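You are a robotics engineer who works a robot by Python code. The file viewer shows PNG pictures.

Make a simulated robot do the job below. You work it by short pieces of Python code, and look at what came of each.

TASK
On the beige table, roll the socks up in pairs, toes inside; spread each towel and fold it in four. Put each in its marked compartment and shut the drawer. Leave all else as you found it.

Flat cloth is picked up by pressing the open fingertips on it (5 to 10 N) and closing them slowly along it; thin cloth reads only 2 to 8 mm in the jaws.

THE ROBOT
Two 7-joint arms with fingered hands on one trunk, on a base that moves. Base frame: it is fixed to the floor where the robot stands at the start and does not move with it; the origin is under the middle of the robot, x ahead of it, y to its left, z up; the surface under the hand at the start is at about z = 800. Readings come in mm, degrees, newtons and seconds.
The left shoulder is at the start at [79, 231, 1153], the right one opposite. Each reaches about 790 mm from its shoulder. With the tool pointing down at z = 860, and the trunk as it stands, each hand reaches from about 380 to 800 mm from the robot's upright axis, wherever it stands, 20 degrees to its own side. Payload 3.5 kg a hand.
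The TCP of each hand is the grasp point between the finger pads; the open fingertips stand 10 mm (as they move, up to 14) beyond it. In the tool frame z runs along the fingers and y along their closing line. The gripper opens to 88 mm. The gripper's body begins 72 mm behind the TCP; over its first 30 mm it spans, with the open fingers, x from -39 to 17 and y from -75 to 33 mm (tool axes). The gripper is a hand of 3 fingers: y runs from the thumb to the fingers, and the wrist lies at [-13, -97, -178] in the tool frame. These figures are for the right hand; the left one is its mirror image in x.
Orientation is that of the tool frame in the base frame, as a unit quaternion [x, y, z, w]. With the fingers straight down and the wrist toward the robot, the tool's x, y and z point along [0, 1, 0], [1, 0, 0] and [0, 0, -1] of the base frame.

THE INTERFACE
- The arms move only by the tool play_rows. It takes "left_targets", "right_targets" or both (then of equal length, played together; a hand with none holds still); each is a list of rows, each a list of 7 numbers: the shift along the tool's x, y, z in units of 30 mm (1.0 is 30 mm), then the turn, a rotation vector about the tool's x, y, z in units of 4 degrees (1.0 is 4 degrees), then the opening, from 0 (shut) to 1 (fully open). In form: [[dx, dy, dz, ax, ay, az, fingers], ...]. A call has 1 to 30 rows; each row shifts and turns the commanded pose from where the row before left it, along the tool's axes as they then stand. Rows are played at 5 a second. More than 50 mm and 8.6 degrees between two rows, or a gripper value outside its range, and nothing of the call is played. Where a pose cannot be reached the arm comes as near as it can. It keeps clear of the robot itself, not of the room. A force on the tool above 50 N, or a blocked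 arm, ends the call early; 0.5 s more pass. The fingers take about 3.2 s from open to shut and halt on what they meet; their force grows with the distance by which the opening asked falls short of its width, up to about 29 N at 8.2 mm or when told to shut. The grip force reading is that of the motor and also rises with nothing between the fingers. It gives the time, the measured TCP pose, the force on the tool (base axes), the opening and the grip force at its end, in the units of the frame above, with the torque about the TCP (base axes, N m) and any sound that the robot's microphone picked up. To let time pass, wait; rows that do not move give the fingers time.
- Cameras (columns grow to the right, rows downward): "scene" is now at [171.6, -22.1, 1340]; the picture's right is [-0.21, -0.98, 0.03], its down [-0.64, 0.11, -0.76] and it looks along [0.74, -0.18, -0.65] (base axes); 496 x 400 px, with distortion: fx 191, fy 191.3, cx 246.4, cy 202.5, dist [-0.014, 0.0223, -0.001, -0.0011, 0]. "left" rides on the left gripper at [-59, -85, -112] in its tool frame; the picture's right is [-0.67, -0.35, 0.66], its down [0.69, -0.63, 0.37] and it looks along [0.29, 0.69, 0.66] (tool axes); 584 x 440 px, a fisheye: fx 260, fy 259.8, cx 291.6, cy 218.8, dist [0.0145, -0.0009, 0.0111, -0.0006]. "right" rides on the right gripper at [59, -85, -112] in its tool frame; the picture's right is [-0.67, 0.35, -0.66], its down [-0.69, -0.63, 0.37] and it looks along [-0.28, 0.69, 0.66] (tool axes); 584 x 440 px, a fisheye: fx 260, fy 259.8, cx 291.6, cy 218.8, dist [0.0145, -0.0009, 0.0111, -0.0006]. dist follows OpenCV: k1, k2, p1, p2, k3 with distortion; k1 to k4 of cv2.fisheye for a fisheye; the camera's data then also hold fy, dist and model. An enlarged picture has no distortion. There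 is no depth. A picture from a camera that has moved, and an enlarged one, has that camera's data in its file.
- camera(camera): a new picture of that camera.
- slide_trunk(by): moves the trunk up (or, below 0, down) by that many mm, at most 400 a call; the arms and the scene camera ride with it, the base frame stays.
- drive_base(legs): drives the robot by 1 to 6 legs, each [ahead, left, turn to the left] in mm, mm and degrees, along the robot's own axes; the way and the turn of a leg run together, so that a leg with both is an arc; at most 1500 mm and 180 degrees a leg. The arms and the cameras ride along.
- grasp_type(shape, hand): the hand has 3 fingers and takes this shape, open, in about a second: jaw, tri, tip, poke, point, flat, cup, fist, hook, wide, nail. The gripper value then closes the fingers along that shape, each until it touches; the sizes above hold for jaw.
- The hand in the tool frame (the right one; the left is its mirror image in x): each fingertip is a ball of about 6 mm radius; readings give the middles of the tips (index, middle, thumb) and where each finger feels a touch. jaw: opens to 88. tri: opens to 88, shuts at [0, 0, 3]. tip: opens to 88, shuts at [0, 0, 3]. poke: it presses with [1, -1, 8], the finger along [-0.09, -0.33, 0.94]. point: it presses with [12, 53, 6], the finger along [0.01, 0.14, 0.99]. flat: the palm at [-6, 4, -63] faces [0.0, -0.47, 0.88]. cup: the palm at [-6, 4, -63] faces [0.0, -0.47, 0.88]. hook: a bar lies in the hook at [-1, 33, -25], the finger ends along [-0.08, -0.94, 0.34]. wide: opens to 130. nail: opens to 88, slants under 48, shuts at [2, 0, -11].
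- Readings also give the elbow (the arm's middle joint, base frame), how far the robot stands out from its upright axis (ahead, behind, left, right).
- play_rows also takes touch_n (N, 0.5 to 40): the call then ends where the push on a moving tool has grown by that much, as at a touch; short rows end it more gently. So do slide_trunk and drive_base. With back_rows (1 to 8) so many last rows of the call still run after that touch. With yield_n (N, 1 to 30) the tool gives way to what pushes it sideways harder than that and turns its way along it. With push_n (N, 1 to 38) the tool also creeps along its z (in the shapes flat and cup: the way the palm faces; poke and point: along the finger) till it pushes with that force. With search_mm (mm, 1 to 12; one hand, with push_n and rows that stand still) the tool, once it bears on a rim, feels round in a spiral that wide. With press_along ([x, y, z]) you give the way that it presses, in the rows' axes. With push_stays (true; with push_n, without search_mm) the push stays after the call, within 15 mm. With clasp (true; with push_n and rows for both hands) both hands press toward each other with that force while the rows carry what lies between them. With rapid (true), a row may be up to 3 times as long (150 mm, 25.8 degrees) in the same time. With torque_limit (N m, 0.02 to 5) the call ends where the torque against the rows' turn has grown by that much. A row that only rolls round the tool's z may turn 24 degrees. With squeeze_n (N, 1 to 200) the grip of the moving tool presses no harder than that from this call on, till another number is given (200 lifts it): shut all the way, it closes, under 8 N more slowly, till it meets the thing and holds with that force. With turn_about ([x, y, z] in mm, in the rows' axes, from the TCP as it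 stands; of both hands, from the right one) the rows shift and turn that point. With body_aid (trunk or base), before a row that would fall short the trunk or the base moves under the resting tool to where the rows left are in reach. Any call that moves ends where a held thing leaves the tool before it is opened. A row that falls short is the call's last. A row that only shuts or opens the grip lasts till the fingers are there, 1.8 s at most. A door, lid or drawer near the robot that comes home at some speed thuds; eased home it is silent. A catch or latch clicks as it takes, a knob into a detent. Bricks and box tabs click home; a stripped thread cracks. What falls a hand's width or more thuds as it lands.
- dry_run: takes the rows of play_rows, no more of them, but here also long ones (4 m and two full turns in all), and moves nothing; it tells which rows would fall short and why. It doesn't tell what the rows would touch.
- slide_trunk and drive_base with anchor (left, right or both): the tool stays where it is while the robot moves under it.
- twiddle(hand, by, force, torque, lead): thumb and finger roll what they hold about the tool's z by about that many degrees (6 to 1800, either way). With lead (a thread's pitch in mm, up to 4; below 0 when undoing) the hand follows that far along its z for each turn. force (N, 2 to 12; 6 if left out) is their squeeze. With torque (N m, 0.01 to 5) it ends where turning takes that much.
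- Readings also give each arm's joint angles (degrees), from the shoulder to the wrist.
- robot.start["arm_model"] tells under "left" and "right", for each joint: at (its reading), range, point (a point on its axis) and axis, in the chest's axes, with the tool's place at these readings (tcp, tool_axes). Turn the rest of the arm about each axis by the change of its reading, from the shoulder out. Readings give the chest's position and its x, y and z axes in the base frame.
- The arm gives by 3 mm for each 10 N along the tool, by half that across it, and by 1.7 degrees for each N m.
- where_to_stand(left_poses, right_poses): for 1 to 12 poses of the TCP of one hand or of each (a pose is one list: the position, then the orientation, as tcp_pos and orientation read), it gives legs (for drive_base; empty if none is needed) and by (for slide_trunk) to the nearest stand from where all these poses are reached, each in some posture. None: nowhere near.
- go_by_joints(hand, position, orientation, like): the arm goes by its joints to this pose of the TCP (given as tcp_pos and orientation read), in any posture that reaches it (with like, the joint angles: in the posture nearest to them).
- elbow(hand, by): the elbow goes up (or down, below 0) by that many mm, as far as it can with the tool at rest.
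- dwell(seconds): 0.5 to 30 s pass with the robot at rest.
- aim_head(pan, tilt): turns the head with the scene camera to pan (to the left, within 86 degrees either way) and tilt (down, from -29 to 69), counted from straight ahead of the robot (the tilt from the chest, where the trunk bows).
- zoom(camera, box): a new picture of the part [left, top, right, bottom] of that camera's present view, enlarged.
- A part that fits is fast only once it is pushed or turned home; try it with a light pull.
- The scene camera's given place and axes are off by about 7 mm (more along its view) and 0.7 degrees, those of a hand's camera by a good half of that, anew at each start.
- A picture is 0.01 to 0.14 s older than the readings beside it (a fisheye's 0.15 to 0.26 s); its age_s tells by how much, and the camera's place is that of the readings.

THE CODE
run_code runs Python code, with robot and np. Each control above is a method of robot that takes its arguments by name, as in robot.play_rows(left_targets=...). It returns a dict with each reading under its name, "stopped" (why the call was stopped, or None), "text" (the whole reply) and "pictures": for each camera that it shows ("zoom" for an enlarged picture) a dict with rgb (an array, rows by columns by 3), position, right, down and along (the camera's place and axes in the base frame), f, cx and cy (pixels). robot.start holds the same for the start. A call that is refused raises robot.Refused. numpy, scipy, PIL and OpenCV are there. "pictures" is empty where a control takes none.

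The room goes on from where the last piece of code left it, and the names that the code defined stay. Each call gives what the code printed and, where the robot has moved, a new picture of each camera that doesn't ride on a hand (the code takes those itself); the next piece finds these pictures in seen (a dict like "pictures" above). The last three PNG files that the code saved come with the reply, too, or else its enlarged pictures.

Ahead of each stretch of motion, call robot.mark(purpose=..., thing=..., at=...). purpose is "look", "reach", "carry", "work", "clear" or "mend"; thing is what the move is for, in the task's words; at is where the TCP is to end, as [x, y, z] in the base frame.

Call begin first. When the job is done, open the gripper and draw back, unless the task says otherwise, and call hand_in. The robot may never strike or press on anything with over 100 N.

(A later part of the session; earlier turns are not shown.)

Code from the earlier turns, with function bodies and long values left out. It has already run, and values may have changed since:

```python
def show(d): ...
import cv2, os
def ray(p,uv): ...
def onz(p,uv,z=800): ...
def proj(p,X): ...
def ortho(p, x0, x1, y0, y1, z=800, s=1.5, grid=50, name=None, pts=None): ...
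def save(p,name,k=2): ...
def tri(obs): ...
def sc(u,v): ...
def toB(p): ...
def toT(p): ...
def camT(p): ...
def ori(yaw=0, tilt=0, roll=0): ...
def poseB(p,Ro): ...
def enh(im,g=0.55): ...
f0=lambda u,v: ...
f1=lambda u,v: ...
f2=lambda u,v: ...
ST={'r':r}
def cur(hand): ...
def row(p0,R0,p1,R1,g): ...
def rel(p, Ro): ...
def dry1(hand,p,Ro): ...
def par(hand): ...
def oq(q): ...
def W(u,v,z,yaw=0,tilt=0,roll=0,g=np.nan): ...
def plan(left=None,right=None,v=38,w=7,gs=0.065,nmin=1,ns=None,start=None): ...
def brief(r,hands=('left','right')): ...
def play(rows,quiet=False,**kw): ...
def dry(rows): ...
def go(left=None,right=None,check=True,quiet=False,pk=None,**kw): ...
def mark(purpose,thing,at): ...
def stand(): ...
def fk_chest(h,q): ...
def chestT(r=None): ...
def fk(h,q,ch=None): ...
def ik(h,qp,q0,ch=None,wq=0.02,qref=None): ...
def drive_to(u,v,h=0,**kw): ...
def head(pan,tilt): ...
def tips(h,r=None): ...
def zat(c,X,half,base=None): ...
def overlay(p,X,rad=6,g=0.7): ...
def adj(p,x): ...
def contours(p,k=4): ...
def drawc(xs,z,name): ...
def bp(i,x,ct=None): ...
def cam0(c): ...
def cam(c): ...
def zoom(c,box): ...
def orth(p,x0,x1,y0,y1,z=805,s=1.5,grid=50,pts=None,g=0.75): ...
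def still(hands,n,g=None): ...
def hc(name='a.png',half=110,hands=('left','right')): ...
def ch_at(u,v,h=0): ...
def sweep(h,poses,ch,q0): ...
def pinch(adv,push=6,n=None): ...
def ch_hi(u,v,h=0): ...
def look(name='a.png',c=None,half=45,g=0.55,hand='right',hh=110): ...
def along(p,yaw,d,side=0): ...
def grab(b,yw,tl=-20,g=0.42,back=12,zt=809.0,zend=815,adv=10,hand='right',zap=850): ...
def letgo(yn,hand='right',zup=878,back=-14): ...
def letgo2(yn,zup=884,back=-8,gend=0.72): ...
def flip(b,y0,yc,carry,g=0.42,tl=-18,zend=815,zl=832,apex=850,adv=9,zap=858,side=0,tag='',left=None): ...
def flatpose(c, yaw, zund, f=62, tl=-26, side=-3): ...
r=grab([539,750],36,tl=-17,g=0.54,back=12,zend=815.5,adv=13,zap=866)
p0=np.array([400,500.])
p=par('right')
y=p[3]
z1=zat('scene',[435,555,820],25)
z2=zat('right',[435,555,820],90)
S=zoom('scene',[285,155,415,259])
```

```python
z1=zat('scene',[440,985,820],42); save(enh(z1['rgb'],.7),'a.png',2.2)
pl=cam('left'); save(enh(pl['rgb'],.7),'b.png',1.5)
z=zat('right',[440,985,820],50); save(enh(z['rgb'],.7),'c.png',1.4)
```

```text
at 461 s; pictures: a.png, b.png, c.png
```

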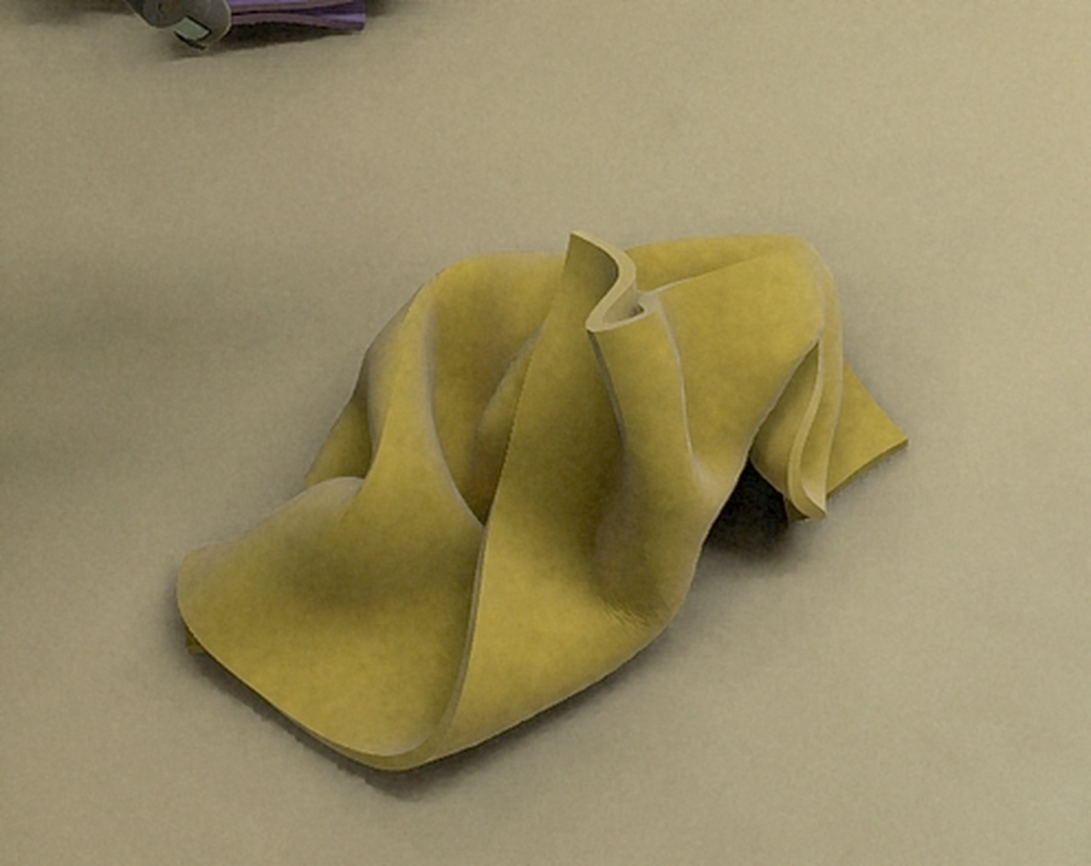

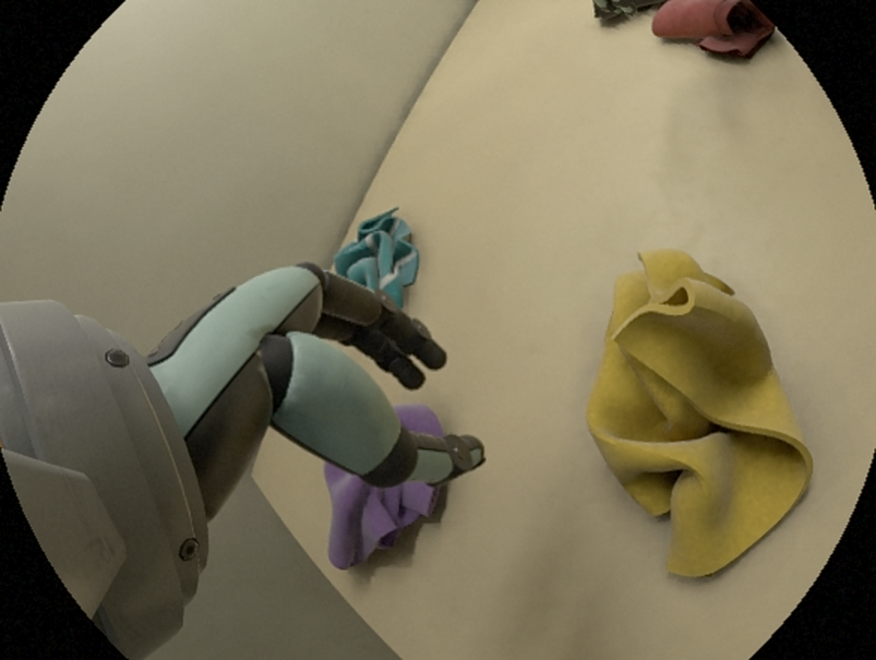

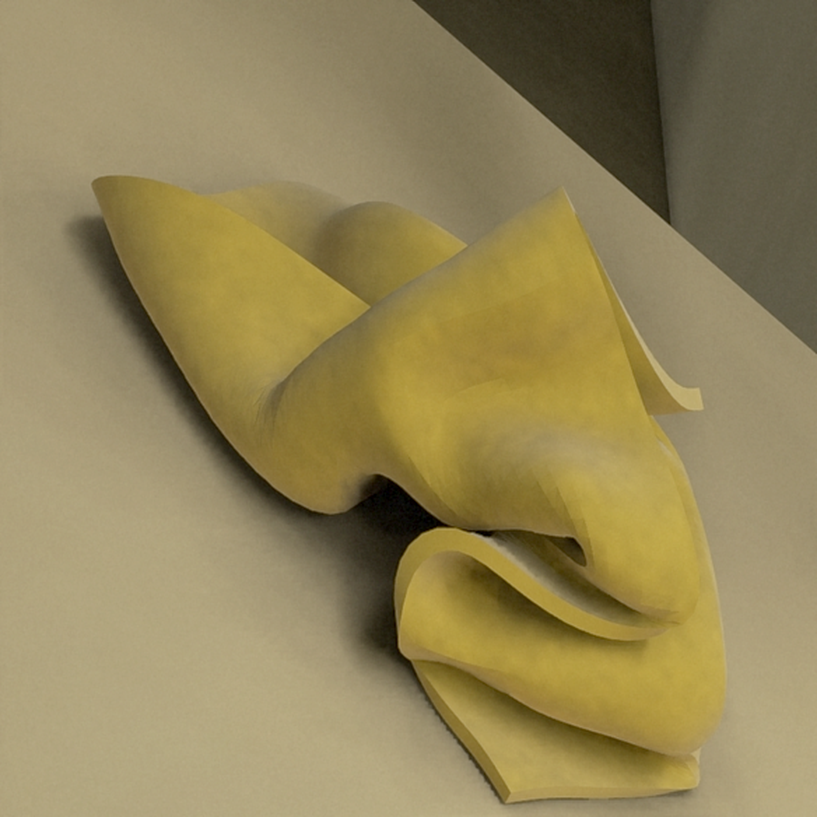

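```python
brief(ST['r'])
p=cam('scene'); save(enh(p['rgb'],0.8),'a.png',2)
save(orth(p,270,1020,550,1300,z=805,s=1.2),'b.png',1)
```

```text
t=461.4 stop=None
 left [ 499.3 1030.3  959.2  -35.3   -0.1   -0. ] F=[0.2 1.3 2.2] w=34.5 gf=0.2 el=[ 267. 1337. 1133.]
 right [470.3 649.4 915.8  50.2   0.    0.1] F=[-0.4 -1.6  1.2] w=42.9 gf=0.0 el=[ 226.  370. 1005.]
  | right joints allow a turn about the tool's z of: [90.0, -100.0]
at 461 s; pictures: a.png, b.png
```

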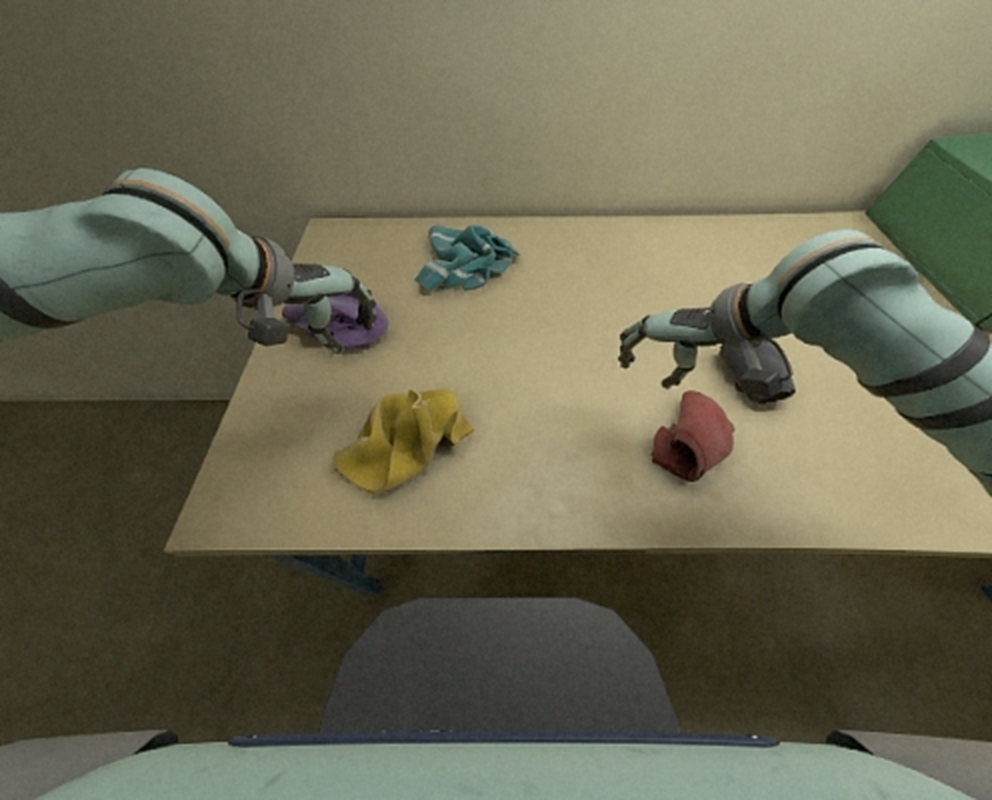

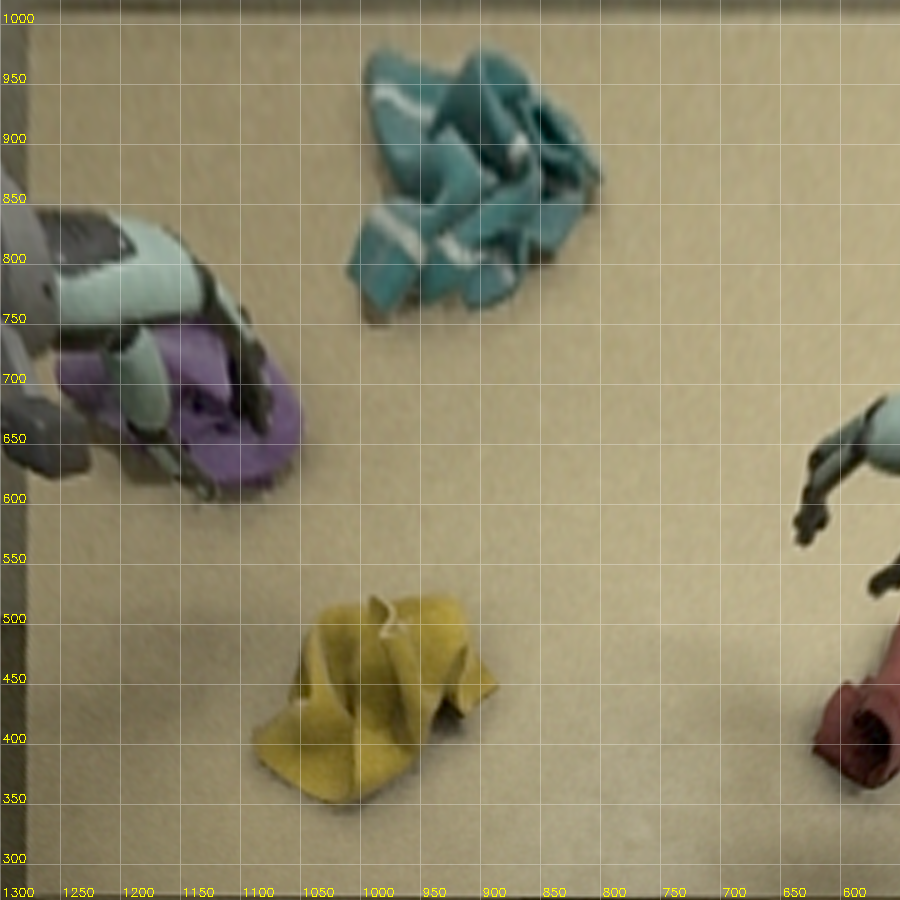

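```python
Y=[440,985,820]
zs=zat('scene',Y,42); zl=zat('left',Y,150); zr=zat('right',Y,90)
save(enh(zs['rgb'],0.7),'a.png',2.2); save(enh(zl['rgb'],0.7),'b.png',1.6); save(enh(zr['rgb'],0.7),'c.png',1.6)
for z in (zs,zl,zr): print(z['rgb'].shape,z['position'].round(),z['right'].round(2),z['down'].round(2))
for f in ['W','go']: pass
```

```text
(394, 496, 3) [ 167.  852. 1318.] [-0. -1. -0.] [-0.8  0.  -0.5]
(584, 584, 3) [ 391. 1030. 1077.] [-0.7 -0.3 -0.7] [-0.1  0.9 -0.4]
(584, 584, 3) [ 372.  624. 1028.] [ 0.7 -0.2  0.7] [ 0.1 -0.9 -0.4]
at 461 s; pictures: a.png, b.png, c.png
```

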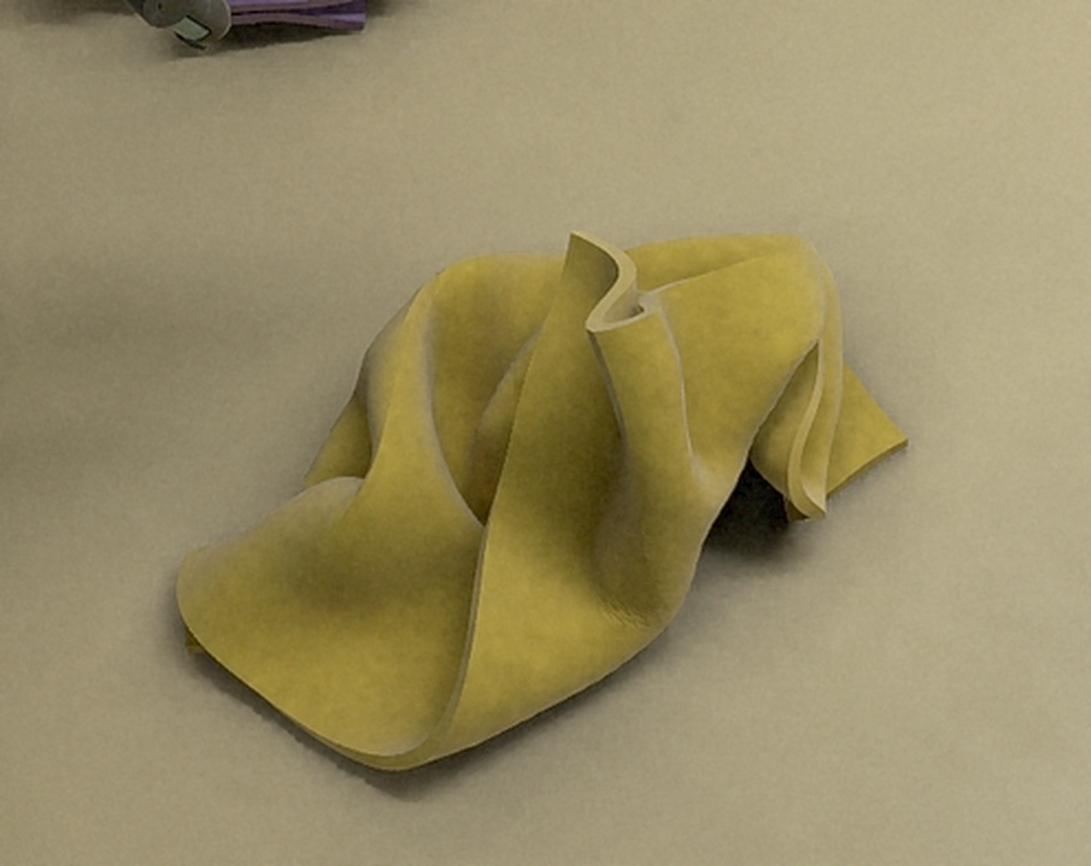

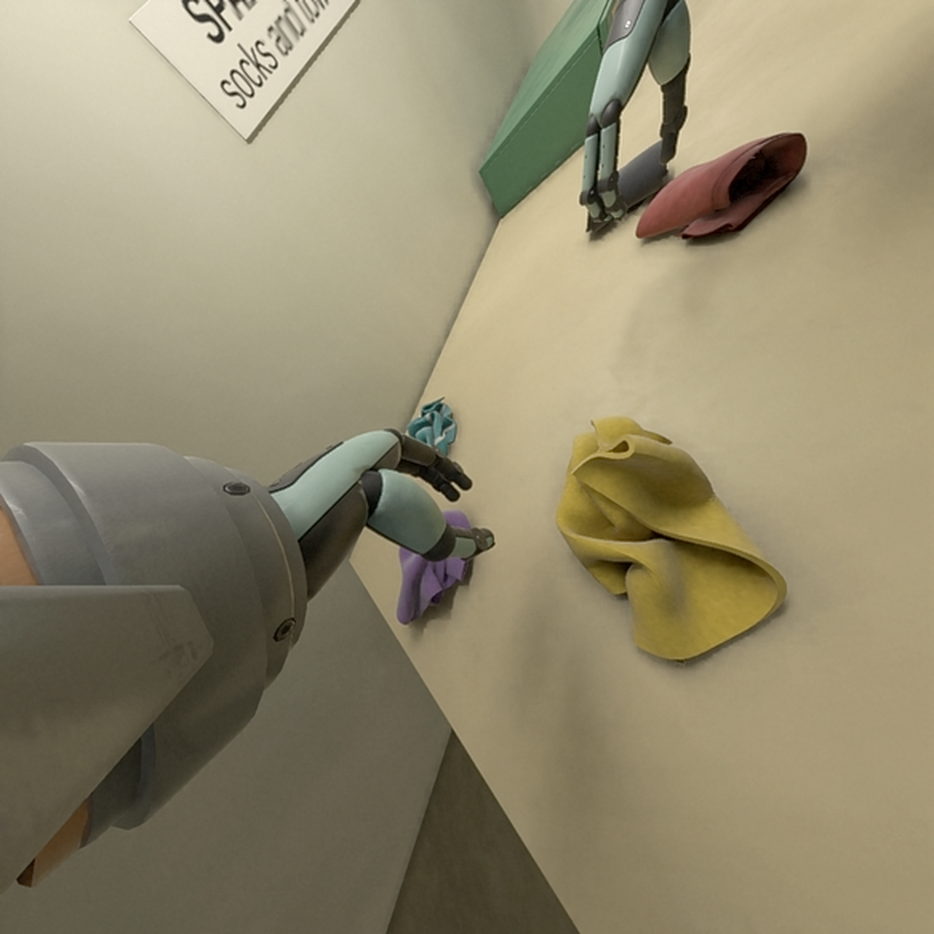

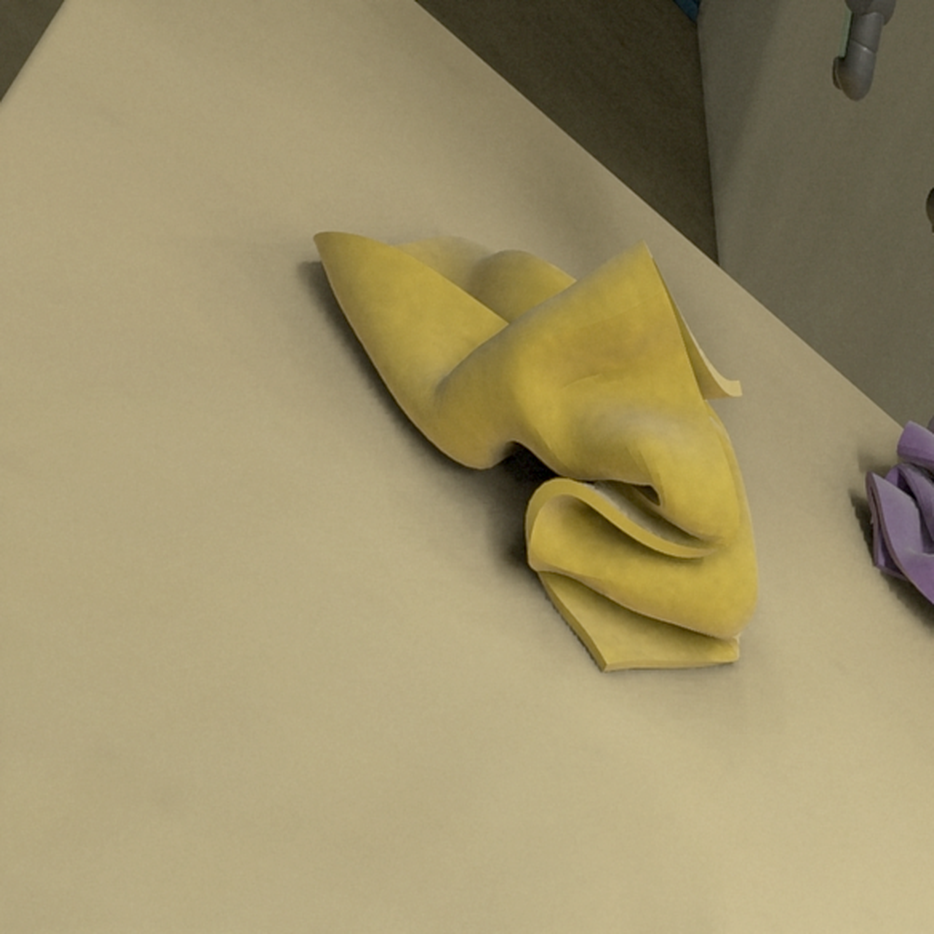

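```python
pl=cam('left'); print(proj(pl,Y))
zl=zoom('left',[370,170,560,360]) if False else None
u,v=proj(pl,Y)[0]
zl=zoom('left',[u-70,v-75,min(u+80,584),v+75])
save(enh(zl['rgb'],0.7),'b.png',1.6); print(zl['rgb'].shape)
X,e=tri([(zs,(572/2.2,233/2.2)),(zr,(741/1.6,388/1.6))]); print(X,e)
X,e=tri([(zs,(588/2.2,328/2.2)),(zr,(645/1.6,243/1.6))]); print(X,e)
X,e=tri([(zs,(906/2.2,441/2.2)),(zr,(604/1.6,667/1.6))]); print(X,e)
X,e=tri([(zs,(824/2.2,515/2.2)),(zr,(535/1.6,570/1.6))]); print(X,e)
print(onz(zr,(738/1.6,657/1.6),802), onz(zs,(190/2.2,650/2.2),802))
```

```text
[[450.1 268.7]]
(584, 584, 3)
[471.  969.5 885.2] [2.7894859040091022, 2.789485904009266]
[425.8 956.2 907.8] [1.9302069705293519, 1.930206970529214]
[447.5 883.3 808.6] [1.6566958951467108, 1.6566958951468274]
[419.6 905.6 817.4] [2.151703143552634, 2.1517031435524356]
[[513.9 938.1 802. ]] [[ 384.1 1082.8  802. ]]
at 461 s; pictures: b.png
```

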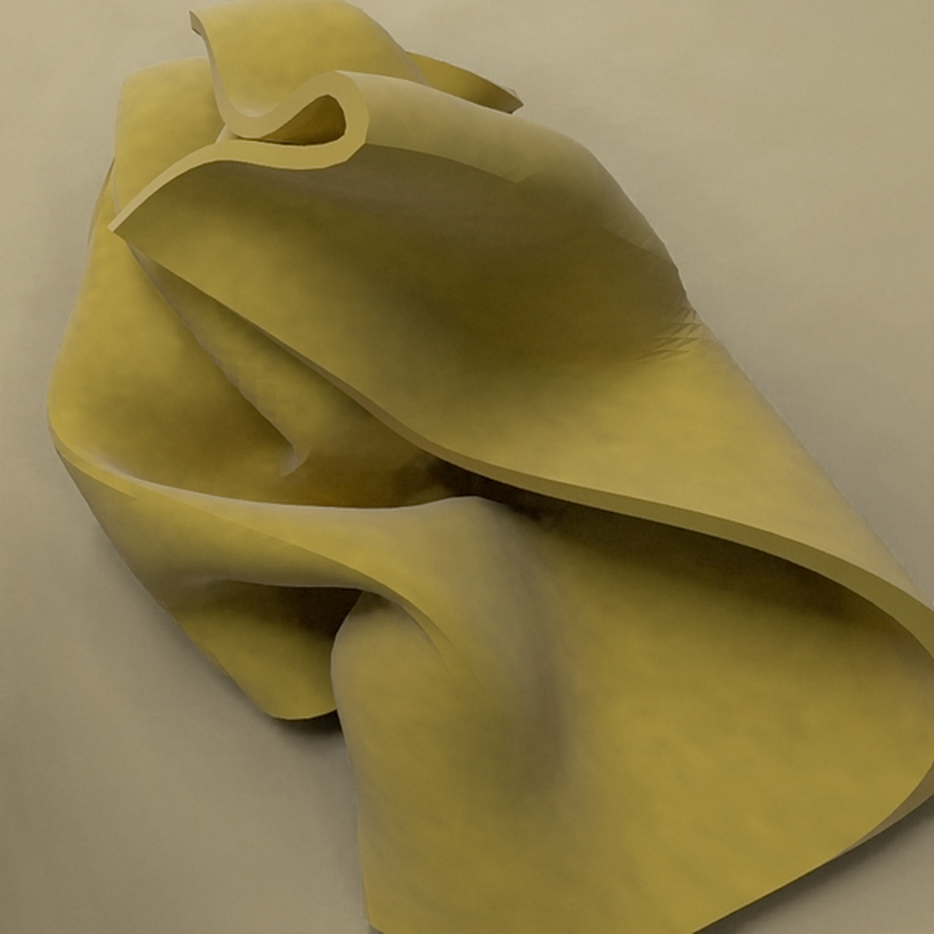

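```python
A,e=tri([(zs,(572/2.2,233/2.2)),(zr,(741/1.6,388/1.6)),(zl,(113/1.6,230/1.6))]); print(A,e)
U,e=tri([(zs,(588/2.2,328/2.2)),(zr,(645/1.6,243/1.6)),(zl,(365/1.6,120/1.6))]); print(U,e)
def epi(p1,uv1,p2,k2,zs_=np.arange(800,930,10)):
    for z in zs_:
        X=onz(p1,uv1,z)[0]; print(z,X.round(),(proj(p2,X)[0]*k2).round())
print('edge to U'); epi(zs,(625/2.2,265/2.2),zl,1.6,np.arange(880,915,5))
print('edge to C'); epi(zs,(535/2.2,350/2.2),zl,1.6,np.arange(840,900,8))
print('edge to C'); epi(zs,(487/2.2,530/2.2),zl,1.6,np.arange(820,880,8))
print('195,15'); epi(zl,(195/1.6,15/1.6),zs,2.2,np.arange(850,910,8))
```

```text
[470.4 969.6 885. ] [2.109466607197376, 3.4811091055266994, 1.4072265883974266]
[424.7 953.9 909.6] [2.540522196298472, 2.3516415501603443, 1.5121638019887638]
edge to U
880 [461. 955. 880.] [177. 180.]
885 [457. 954. 885.] [188. 168.]
890 [454. 953. 890.] [201. 155.]
895 [451. 952. 895.] [214. 141.]
900 [447. 950. 900.] [228. 126.]
905 [444. 949. 905.] [243. 110.]
910 [441. 948. 910.] [259.  93.]
edge to C
840 [459. 987. 840.] [199. 367.]
848 [454. 985. 848.] [215. 355.]
856 [449. 983. 856.] [233. 342.]
864 [444. 980. 864.] [252. 327.]
872 [439. 978. 872.] [273. 311.]
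880 [434. 976. 880.] [296. 293.]
888 [429. 974. 888.] [322. 274.]
896 [424. 971. 896.] [350. 253.]
edge to C
820 [412. 999. 820.] [448. 498.]
828 [408. 997. 828.] [472. 489.]
836 [404. 994. 836.] [498. 478.]
844 [400. 992. 844.] [526. 466.]
852 [396. 990. 852.] [558. 453.]
860 [392. 987. 860.] [592. 439.]
868 [388. 985. 868.] [630. 423.]
876 [384. 983. 876.] [673. 406.]
195,15
850 [478. 896. 850.] [854. 271.]
858 [475. 901. 858.] [835. 265.]
866 [472. 906. 866.] [815. 258.]
874 [469. 910. 874.] [795. 251.]
882 [466. 915. 882.] [774. 244.]
890 [463. 920. 890.] [753. 237.]
898 [460. 925. 898.] [730. 229.]
906 [457. 929. 906.] [707. 221.]
at 461 s; pictures: none, as the robot has not moved
```

```python
mark('reach','yellow towel',[457,964,884])
r=go(left=[W(497,975,935,-70,10,g=0.38),W(492,963,893,-80,15,g=0.38)],right=[W(440,730,915,52,0,g=0.42),W(425,770,905,55,-3,g=0.38)],v=25)
print(tips('left'))
z1=zat('scene',[465,965,885],25); z2=zat('left',[465,965,885],90); z3=zat('right',[465,965,885],70)
save(enh(z1['rgb'],.7),'a.png',1.8); save(np.hstack([enh(z2['rgb'],.7),enh(z3['rgb'],.7)]),'b.png',1.3)
```

```text
t=463.2 stop=None
 left [492.  963.3 892.8 -80.   14.8  -0.1] F=[1.5 1.7 3.7] w=33.9 gf=0.0 el=[ 343. 1257. 1090.]
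 right [424.8 770.8 904.6  55.   -2.9  -0.2] F=[ 0.6 -1.7 -0.1] w=33.4 gf=0.0 el=[272. 432. 966.]
  | left joints allow a turn about the tool's z of: [70.0, -140.0]
  | right joints allow a turn about the tool's z of: [60.0, -280.0]
[[490.8 940.5 884.4]
 [505.4 944.2 883.7]
 [488.4 986.5 896.8]]
at 463 s; pictures: scene, a.png, b.png
```

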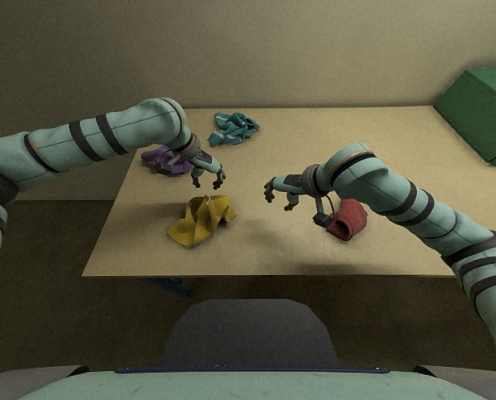

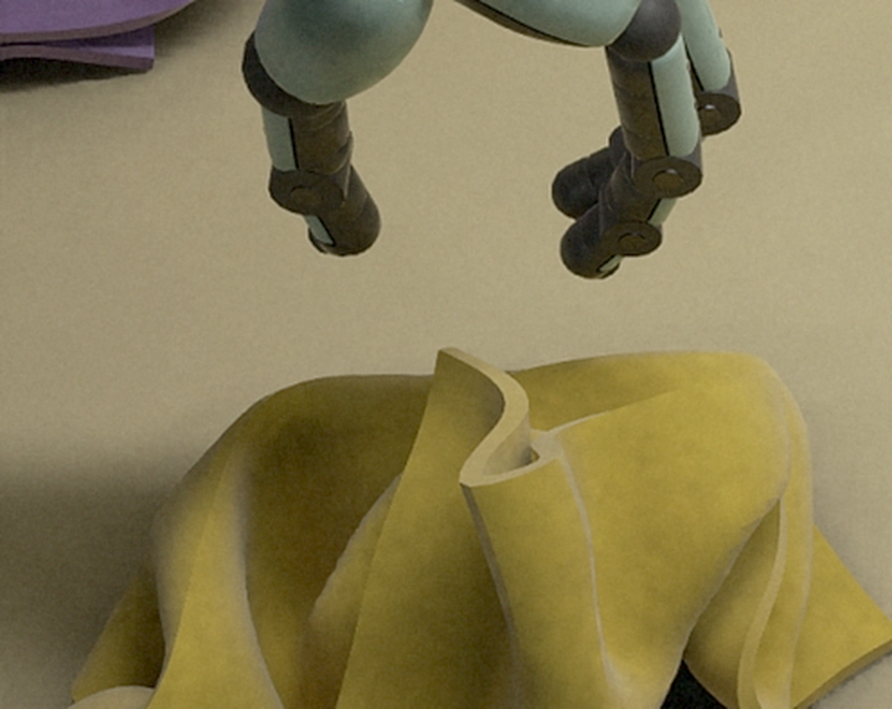

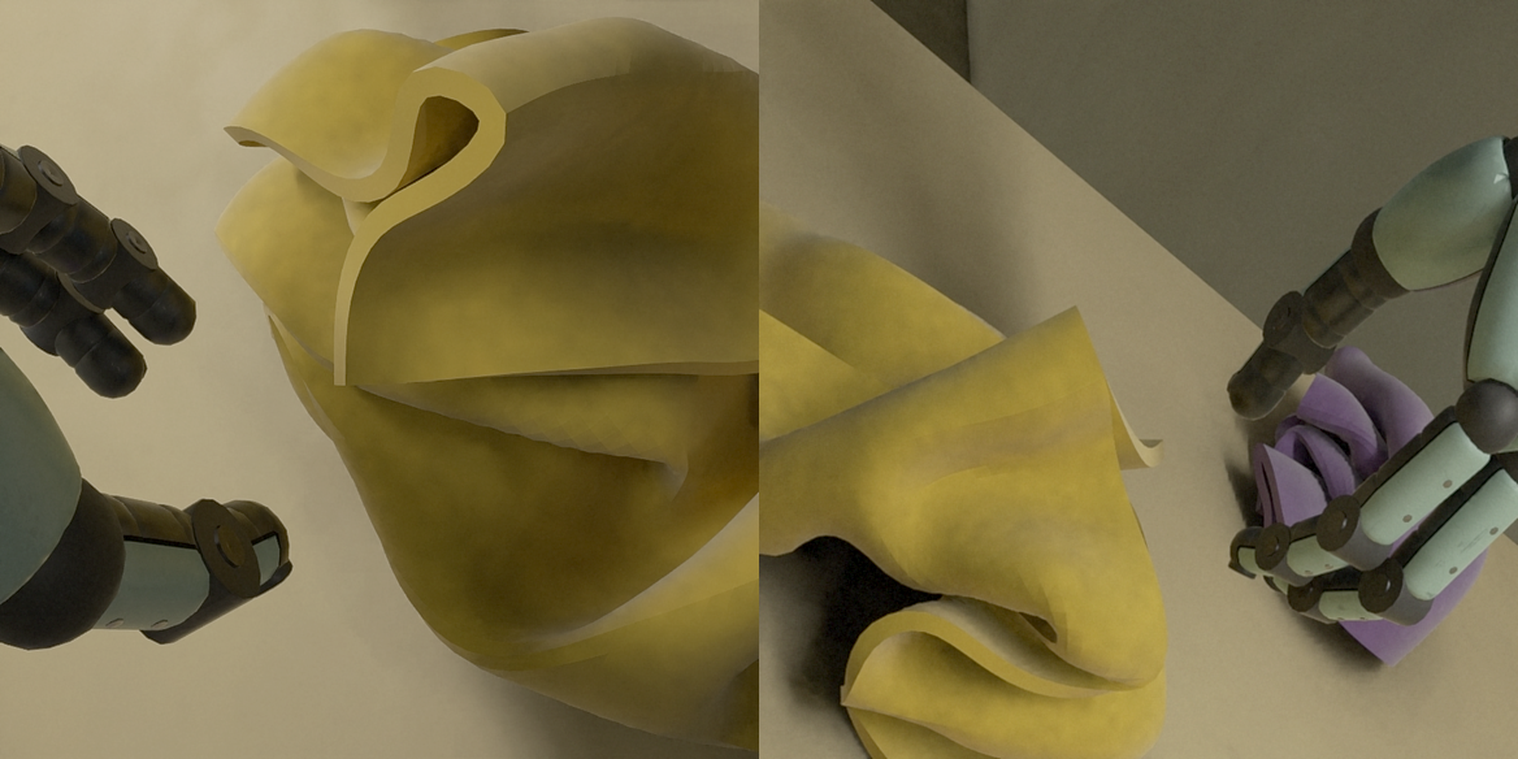

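```python
A,e=tri([(z1,(445/1.8,349/1.8)),(z2,(340/1.3,385/1.3)),(z3,((1160-759)/1.3,450/1.3))]); print(A,e)
A,e=tri([(z2,(340/1.3,385/1.3)),(z3,((1160-759)/1.3,450/1.3))]); print(A,e)
U,e=tri([(z1,(463/1.8,484/1.8)),(z2,(503/1.3,115/1.3)),(z3,((1076-759)/1.3,307/1.3))]); print(U,e)
T=tips('left'); print(proj(z2,T)*1.3, proj(z1,T)*1.8, proj(z3,T)*1.3+[759,0])
print('edge to U'); epi(z2,(360/1.3,240/1.3),z1,1.8,np.arange(880,915,5))
print('edge to C'); epi(z2,(560/1.3,378/1.3),z1,1.8,np.arange(850,890,5))
print('layer2'); epi(z2,(350/1.3,190/1.3),z1,1.8,np.arange(880,915,5))
print('layer2'); epi(z2,(227/1.3,130/1.3),z1,1.8,np.arange(860,900,5))
```

```text
[469.1 968.5 883. ] [0.47982229214452315, 0.5122736613302521, 0.26490821055075203]
[468.9 968.4 882.8] [0.30616157773298197, 0.30616157773308195]
[423.5 955.4 906.8] [0.584379830974492, 0.4866713864605646, 0.5007248560614018]
[[169.5 310.2]
 [120.6 367.5]
 [250.9 546.8]] [[598.2 256. ]
 [586.2 199.6]
 [351.4 229.1]] [[1238.9  562.7]
 [1273.9  578.1]
 [1240.4  404.4]]
edge to U
880 [454. 948. 880.] [547. 422.]
885 [453. 950. 885.] [532. 413.]
890 [452. 952. 890.] [517. 404.]
895 [451. 954. 895.] [501. 394.]
900 [450. 956. 900.] [485. 384.]
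905 [449. 958. 905.] [469. 374.]
910 [447. 960. 910.] [452. 364.]
edge to C
850 [442. 979. 850.] [409. 556.]
855 [442. 980. 855.] [400. 546.]
860 [441. 981. 860.] [390. 536.]
865 [440. 982. 865.] [381. 525.]
870 [440. 982. 870.] [371. 515.]
875 [439. 983. 875.] [361. 504.]
880 [439. 984. 880.] [350. 493.]
885 [438. 985. 885.] [340. 482.]
layer2
880 [451. 939. 880.] [591. 434.]
885 [450. 941. 885.] [575. 425.]
890 [449. 944. 890.] [559. 415.]
895 [448. 946. 895.] [542. 405.]
900 [447. 948. 900.] [525. 395.]
905 [446. 951. 905.] [507. 385.]
910 [445. 953. 910.] [490. 374.]
layer2
860 [472. 902. 860.] [800. 401.]
865 [471. 905. 865.] [782. 393.]
870 [469. 908. 870.] [764. 386.]
875 [468. 911. 875.] [745. 378.]
880 [466. 914. 880.] [727. 371.]
885 [465. 917. 885.] [707. 363.]
890 [463. 920. 890.] [688. 355.]
895 [461. 923. 895.] [668. 347.]
at 463 s; pictures: none, as the robot has not moved
```

```python
r=go(left=[W(474,963,882,-74,15,g=0.32),W(453,962,879,-70,15,g=0.30),W(452,962,879,-70,15,g=0.0),W(452,962,879,-70,15,g=0.0)],v=11,gs=0.06,ns=[0,0,0,2])
print(tips('left'))
look('a.png',c=[455,962,880],half=30,hand='left',hh=90,g=0.7)
```

```text
t=465.6 stop=stopped in row 7 (left hand): the held thing left the tool; the commanded pose is now the measured one
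 left [452.5 962.1 879.3 -70.1  15.3  -0.1] F=[1.3 0.8 1.9] w=9.0 gf=0.0 el=[ 330. 1274. 1089.]
  | left joints allow a turn about the tool's z of: [90.0, -100.0]
  | stopped in row 7 (left hand): the held thing left the tool; the commanded pose is now the measured one
[[450.7 952.1 873.5]
 [463.9 957.5 875.3]
 [451.9 965.7 880.3]]
at 466 s; pictures: scene, a.png
```

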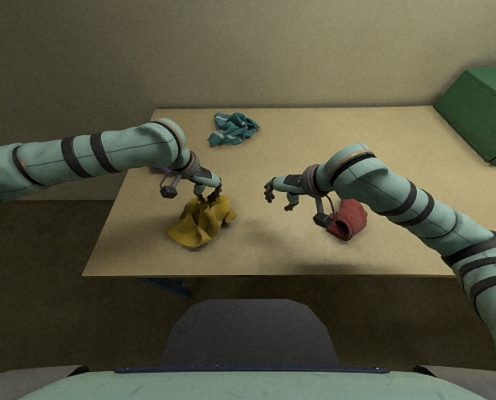

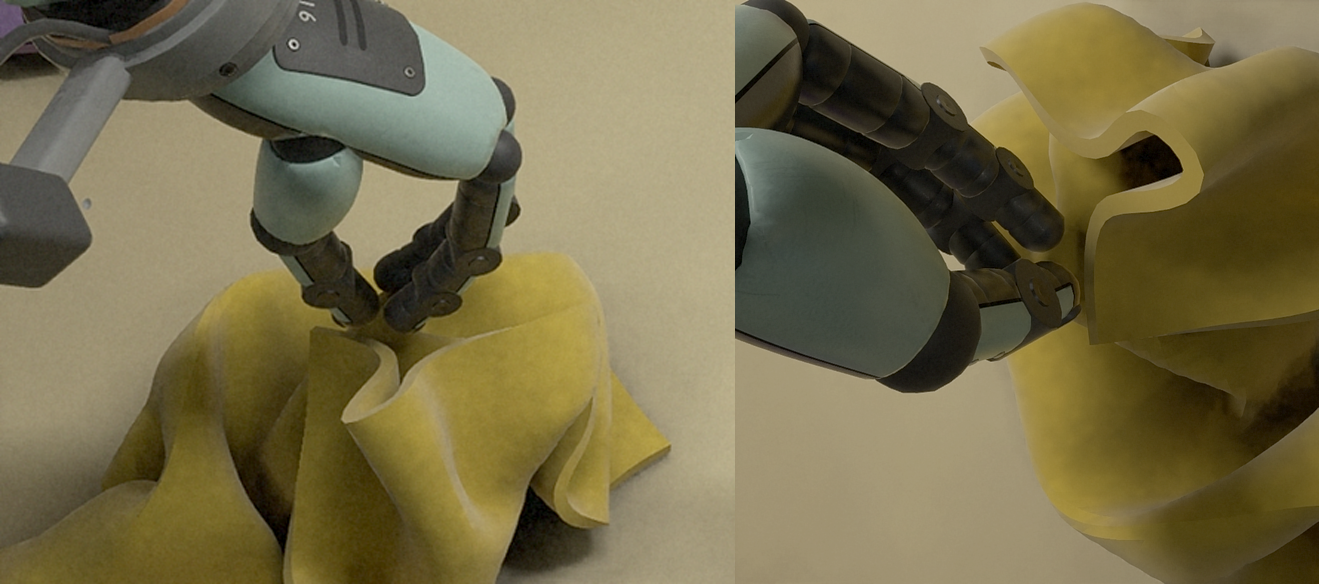

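```python
z1=zat('scene',[440,965,880],25); z2=zat('left',[440,965,880],90); z3=zat('right',[440,965,885],70)
save(enh(z1['rgb'],.7),'a.png',1.8); save(np.hstack([enh(z2['rgb'],.7),enh(z3['rgb'],.7)]),'b.png',1.3)
```

```text
at 466 s; pictures: a.png, b.png
```

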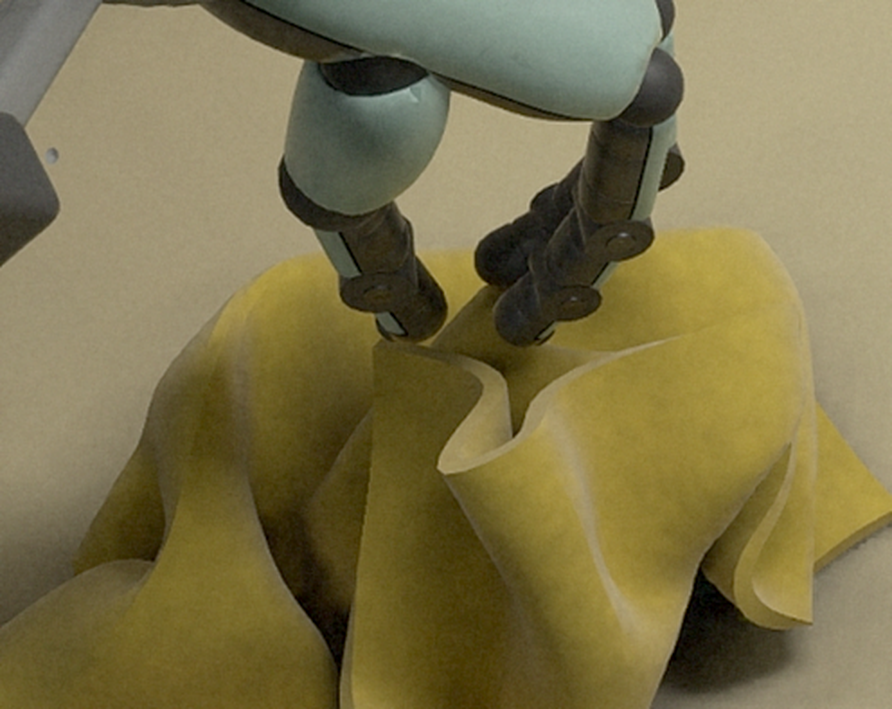

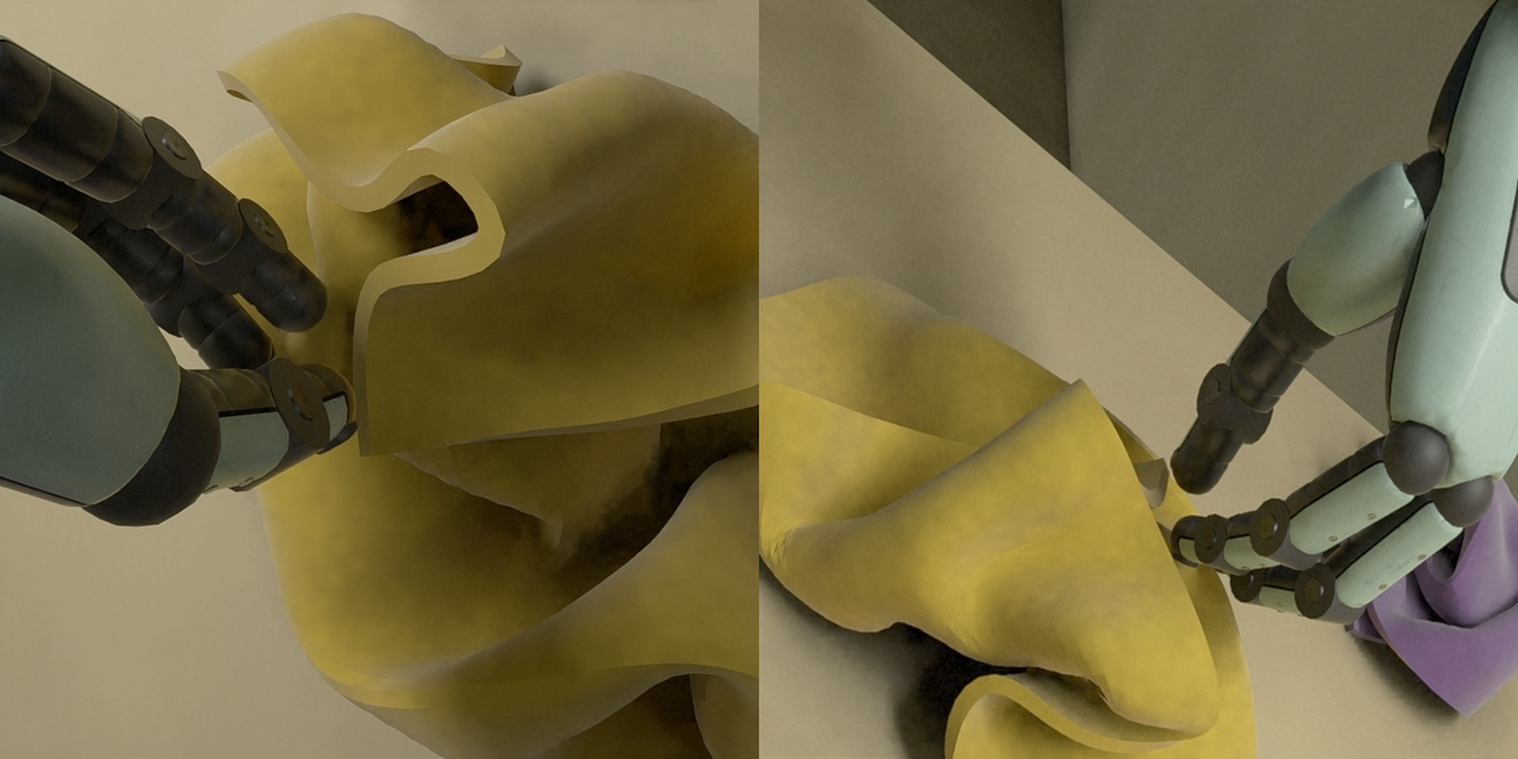

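```python
A,e=tri([(z1,(376/1.8,345/1.8)),(z2,(364/1.3,455/1.3)),(z3,((1162-759)/1.3,460/1.3))]); print(A,e)
mark('mend','yellow towel',[445,966,880])
r=go(left=[W(458,964,900,-62,15,g=0.15),W(455,967,922,-35,15,g=0.42)],v=14,gs=0.09)
z1=zat('scene',[445,965,885],25); z2=zat('left',[445,965,885],90); z3=zat('right',[445,965,885],70)
save(enh(z1['rgb'],.7),'a.png',1.8); save(np.hstack([enh(z2['rgb'],.7),enh(z3['rgb'],.7)]),'b.png',1.3); print(tips('left'))
```

```text
[447.3 980.8 873.8] [0.7929062580125382, 0.8018603261383206, 0.18526596447539725]
t=467.9 stop=None
 left [455.  967.2 921.9 -34.8  15.1  -0. ] F=[1.7 0.4 1.8] w=37.0 gf=0.1 el=[ 332. 1278. 1133.]
  | left joints allow a turn about the tool's z of: [100.0, -120.0]
[[470.9 950.  912.2]
 [479.6 962.2 912.9]
 [434.3 981.1 926.6]]
at 468 s; pictures: scene, a.png, b.png
```

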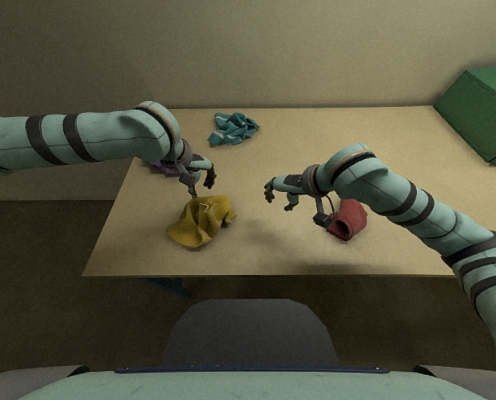

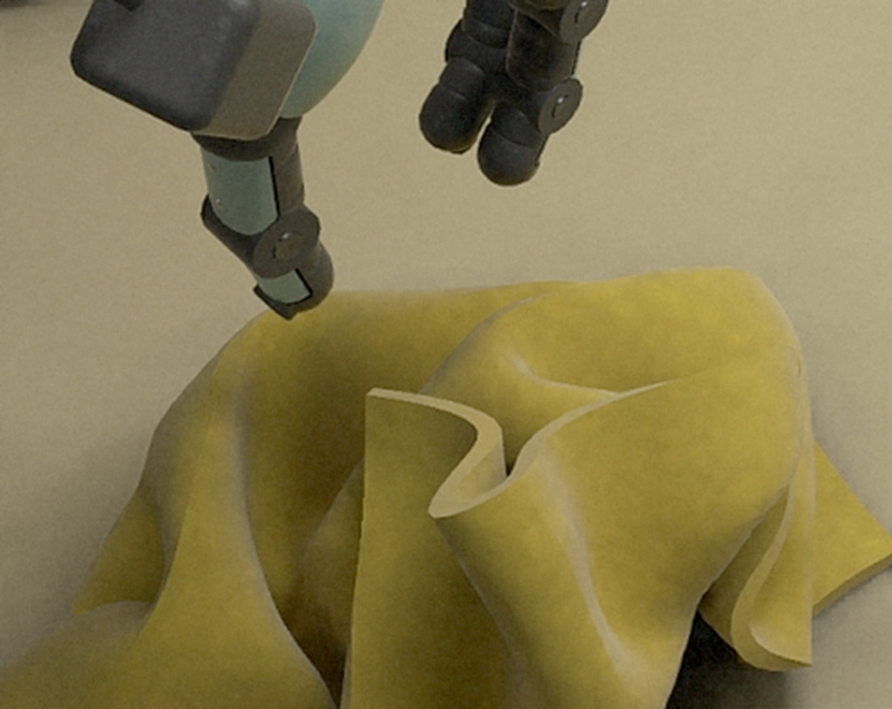

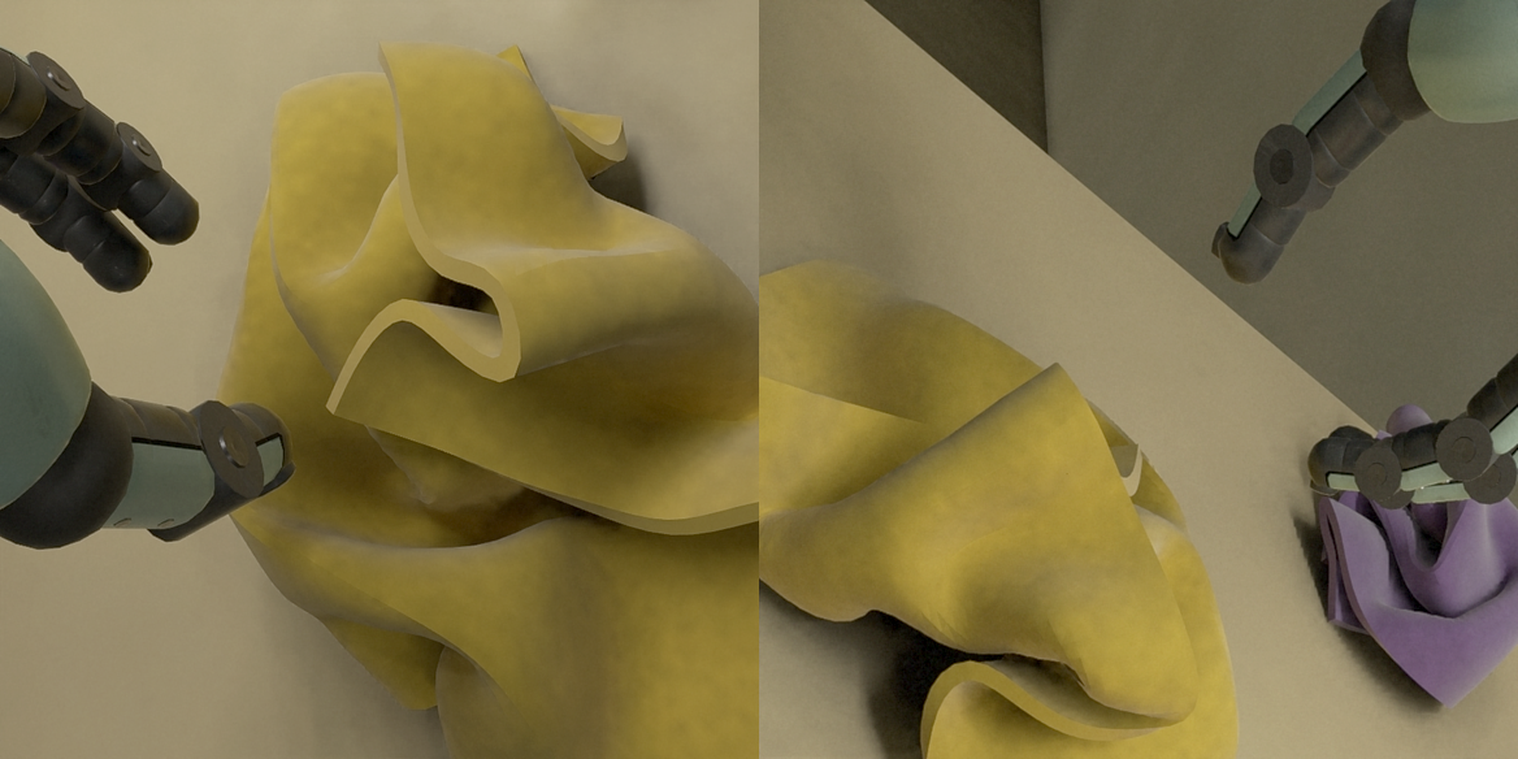

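```python
A,e=tri([(z1,(369/1.8,393/1.8)),(z2,(331/1.3,411/1.3)),(z3,((1138-759)/1.3,446/1.3))]); print(A,e)
U,e=tri([(z1,(431/1.8,513/1.8)),(z2,(508/1.3,378/1.3)),(z3,((1057-759)/1.3,364/1.3))]); print(U,e)
print('bend'); epi(z2,(405/1.3,310/1.3),z1,1.8,np.arange(870,900,4))
print('edge C'); epi(z2,(450/1.3,455/1.3),z1,1.8,np.arange(825,870,5))
```

```text
[447.5 982.8 872. ] [0.716416487877653, 0.6264413806088885, 0.17201404630449754]
[411.  963.  888.8] [0.7888170550132139, 0.7867104825145107, 0.12480035459562316]
bend
870 [439. 958. 870.] [498. 432.]
874 [437. 957. 874.] [495. 428.]
878 [436. 957. 878.] [492. 423.]
882 [435. 957. 882.] [489. 418.]
886 [433. 957. 886.] [485. 413.]
890 [432. 956. 890.] [482. 408.]
894 [431. 956. 894.] [479. 403.]
898 [429. 956. 898.] [475. 398.]
edge C
825 [434. 991. 825.] [373. 565.]
830 [433. 990. 830.] [371. 559.]
835 [432. 989. 835.] [370. 553.]
840 [430. 988. 840.] [368. 546.]
845 [429. 987. 845.] [367. 540.]
850 [428. 986. 850.] [366. 533.]
855 [427. 985. 855.] [364. 527.]
860 [425. 984. 860.] [363. 520.]
865 [424. 983. 865.] [361. 513.]
at 468 s; pictures: none, as the robot has not moved
```

```python
mark('reach','yellow towel',[434,974,863])
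r=go(left=[W(449,968,897,-26,25,g=0.38),W(434,974,863,-25,25,g=0.34),W(434,974,862,-25,25,g=0.0),W(434,974,862,-25,25,g=0.0)],v=11,gs=0.06,ns=[0,0,0,2])
print(tips('left'))
look('a.png',c=[434,974,863],half=30,hand='left',hh=90,g=0.7)
```

```text
t=471.0 stop=stopped in row 11 (left hand): the held thing left the tool; the commanded pose is now the measured one
 left [433.9 973.8 862.  -25.1  24.9  -0.1] F=[1.9 0.3 2.1] w=5.7 gf=1.0 el=[ 342. 1262. 1112.]
  | left joints allow a turn about the tool's z of: [100.0, -110.0]
  | stopped in row 11 (left hand): the held thing left the tool; the commanded pose is now the measured one
[[437.9 966.2 855.9]
 [442.7 979.5 858.7]
 [436.  972.2 862.4]]
at 472 s; pictures: scene, a.png
```

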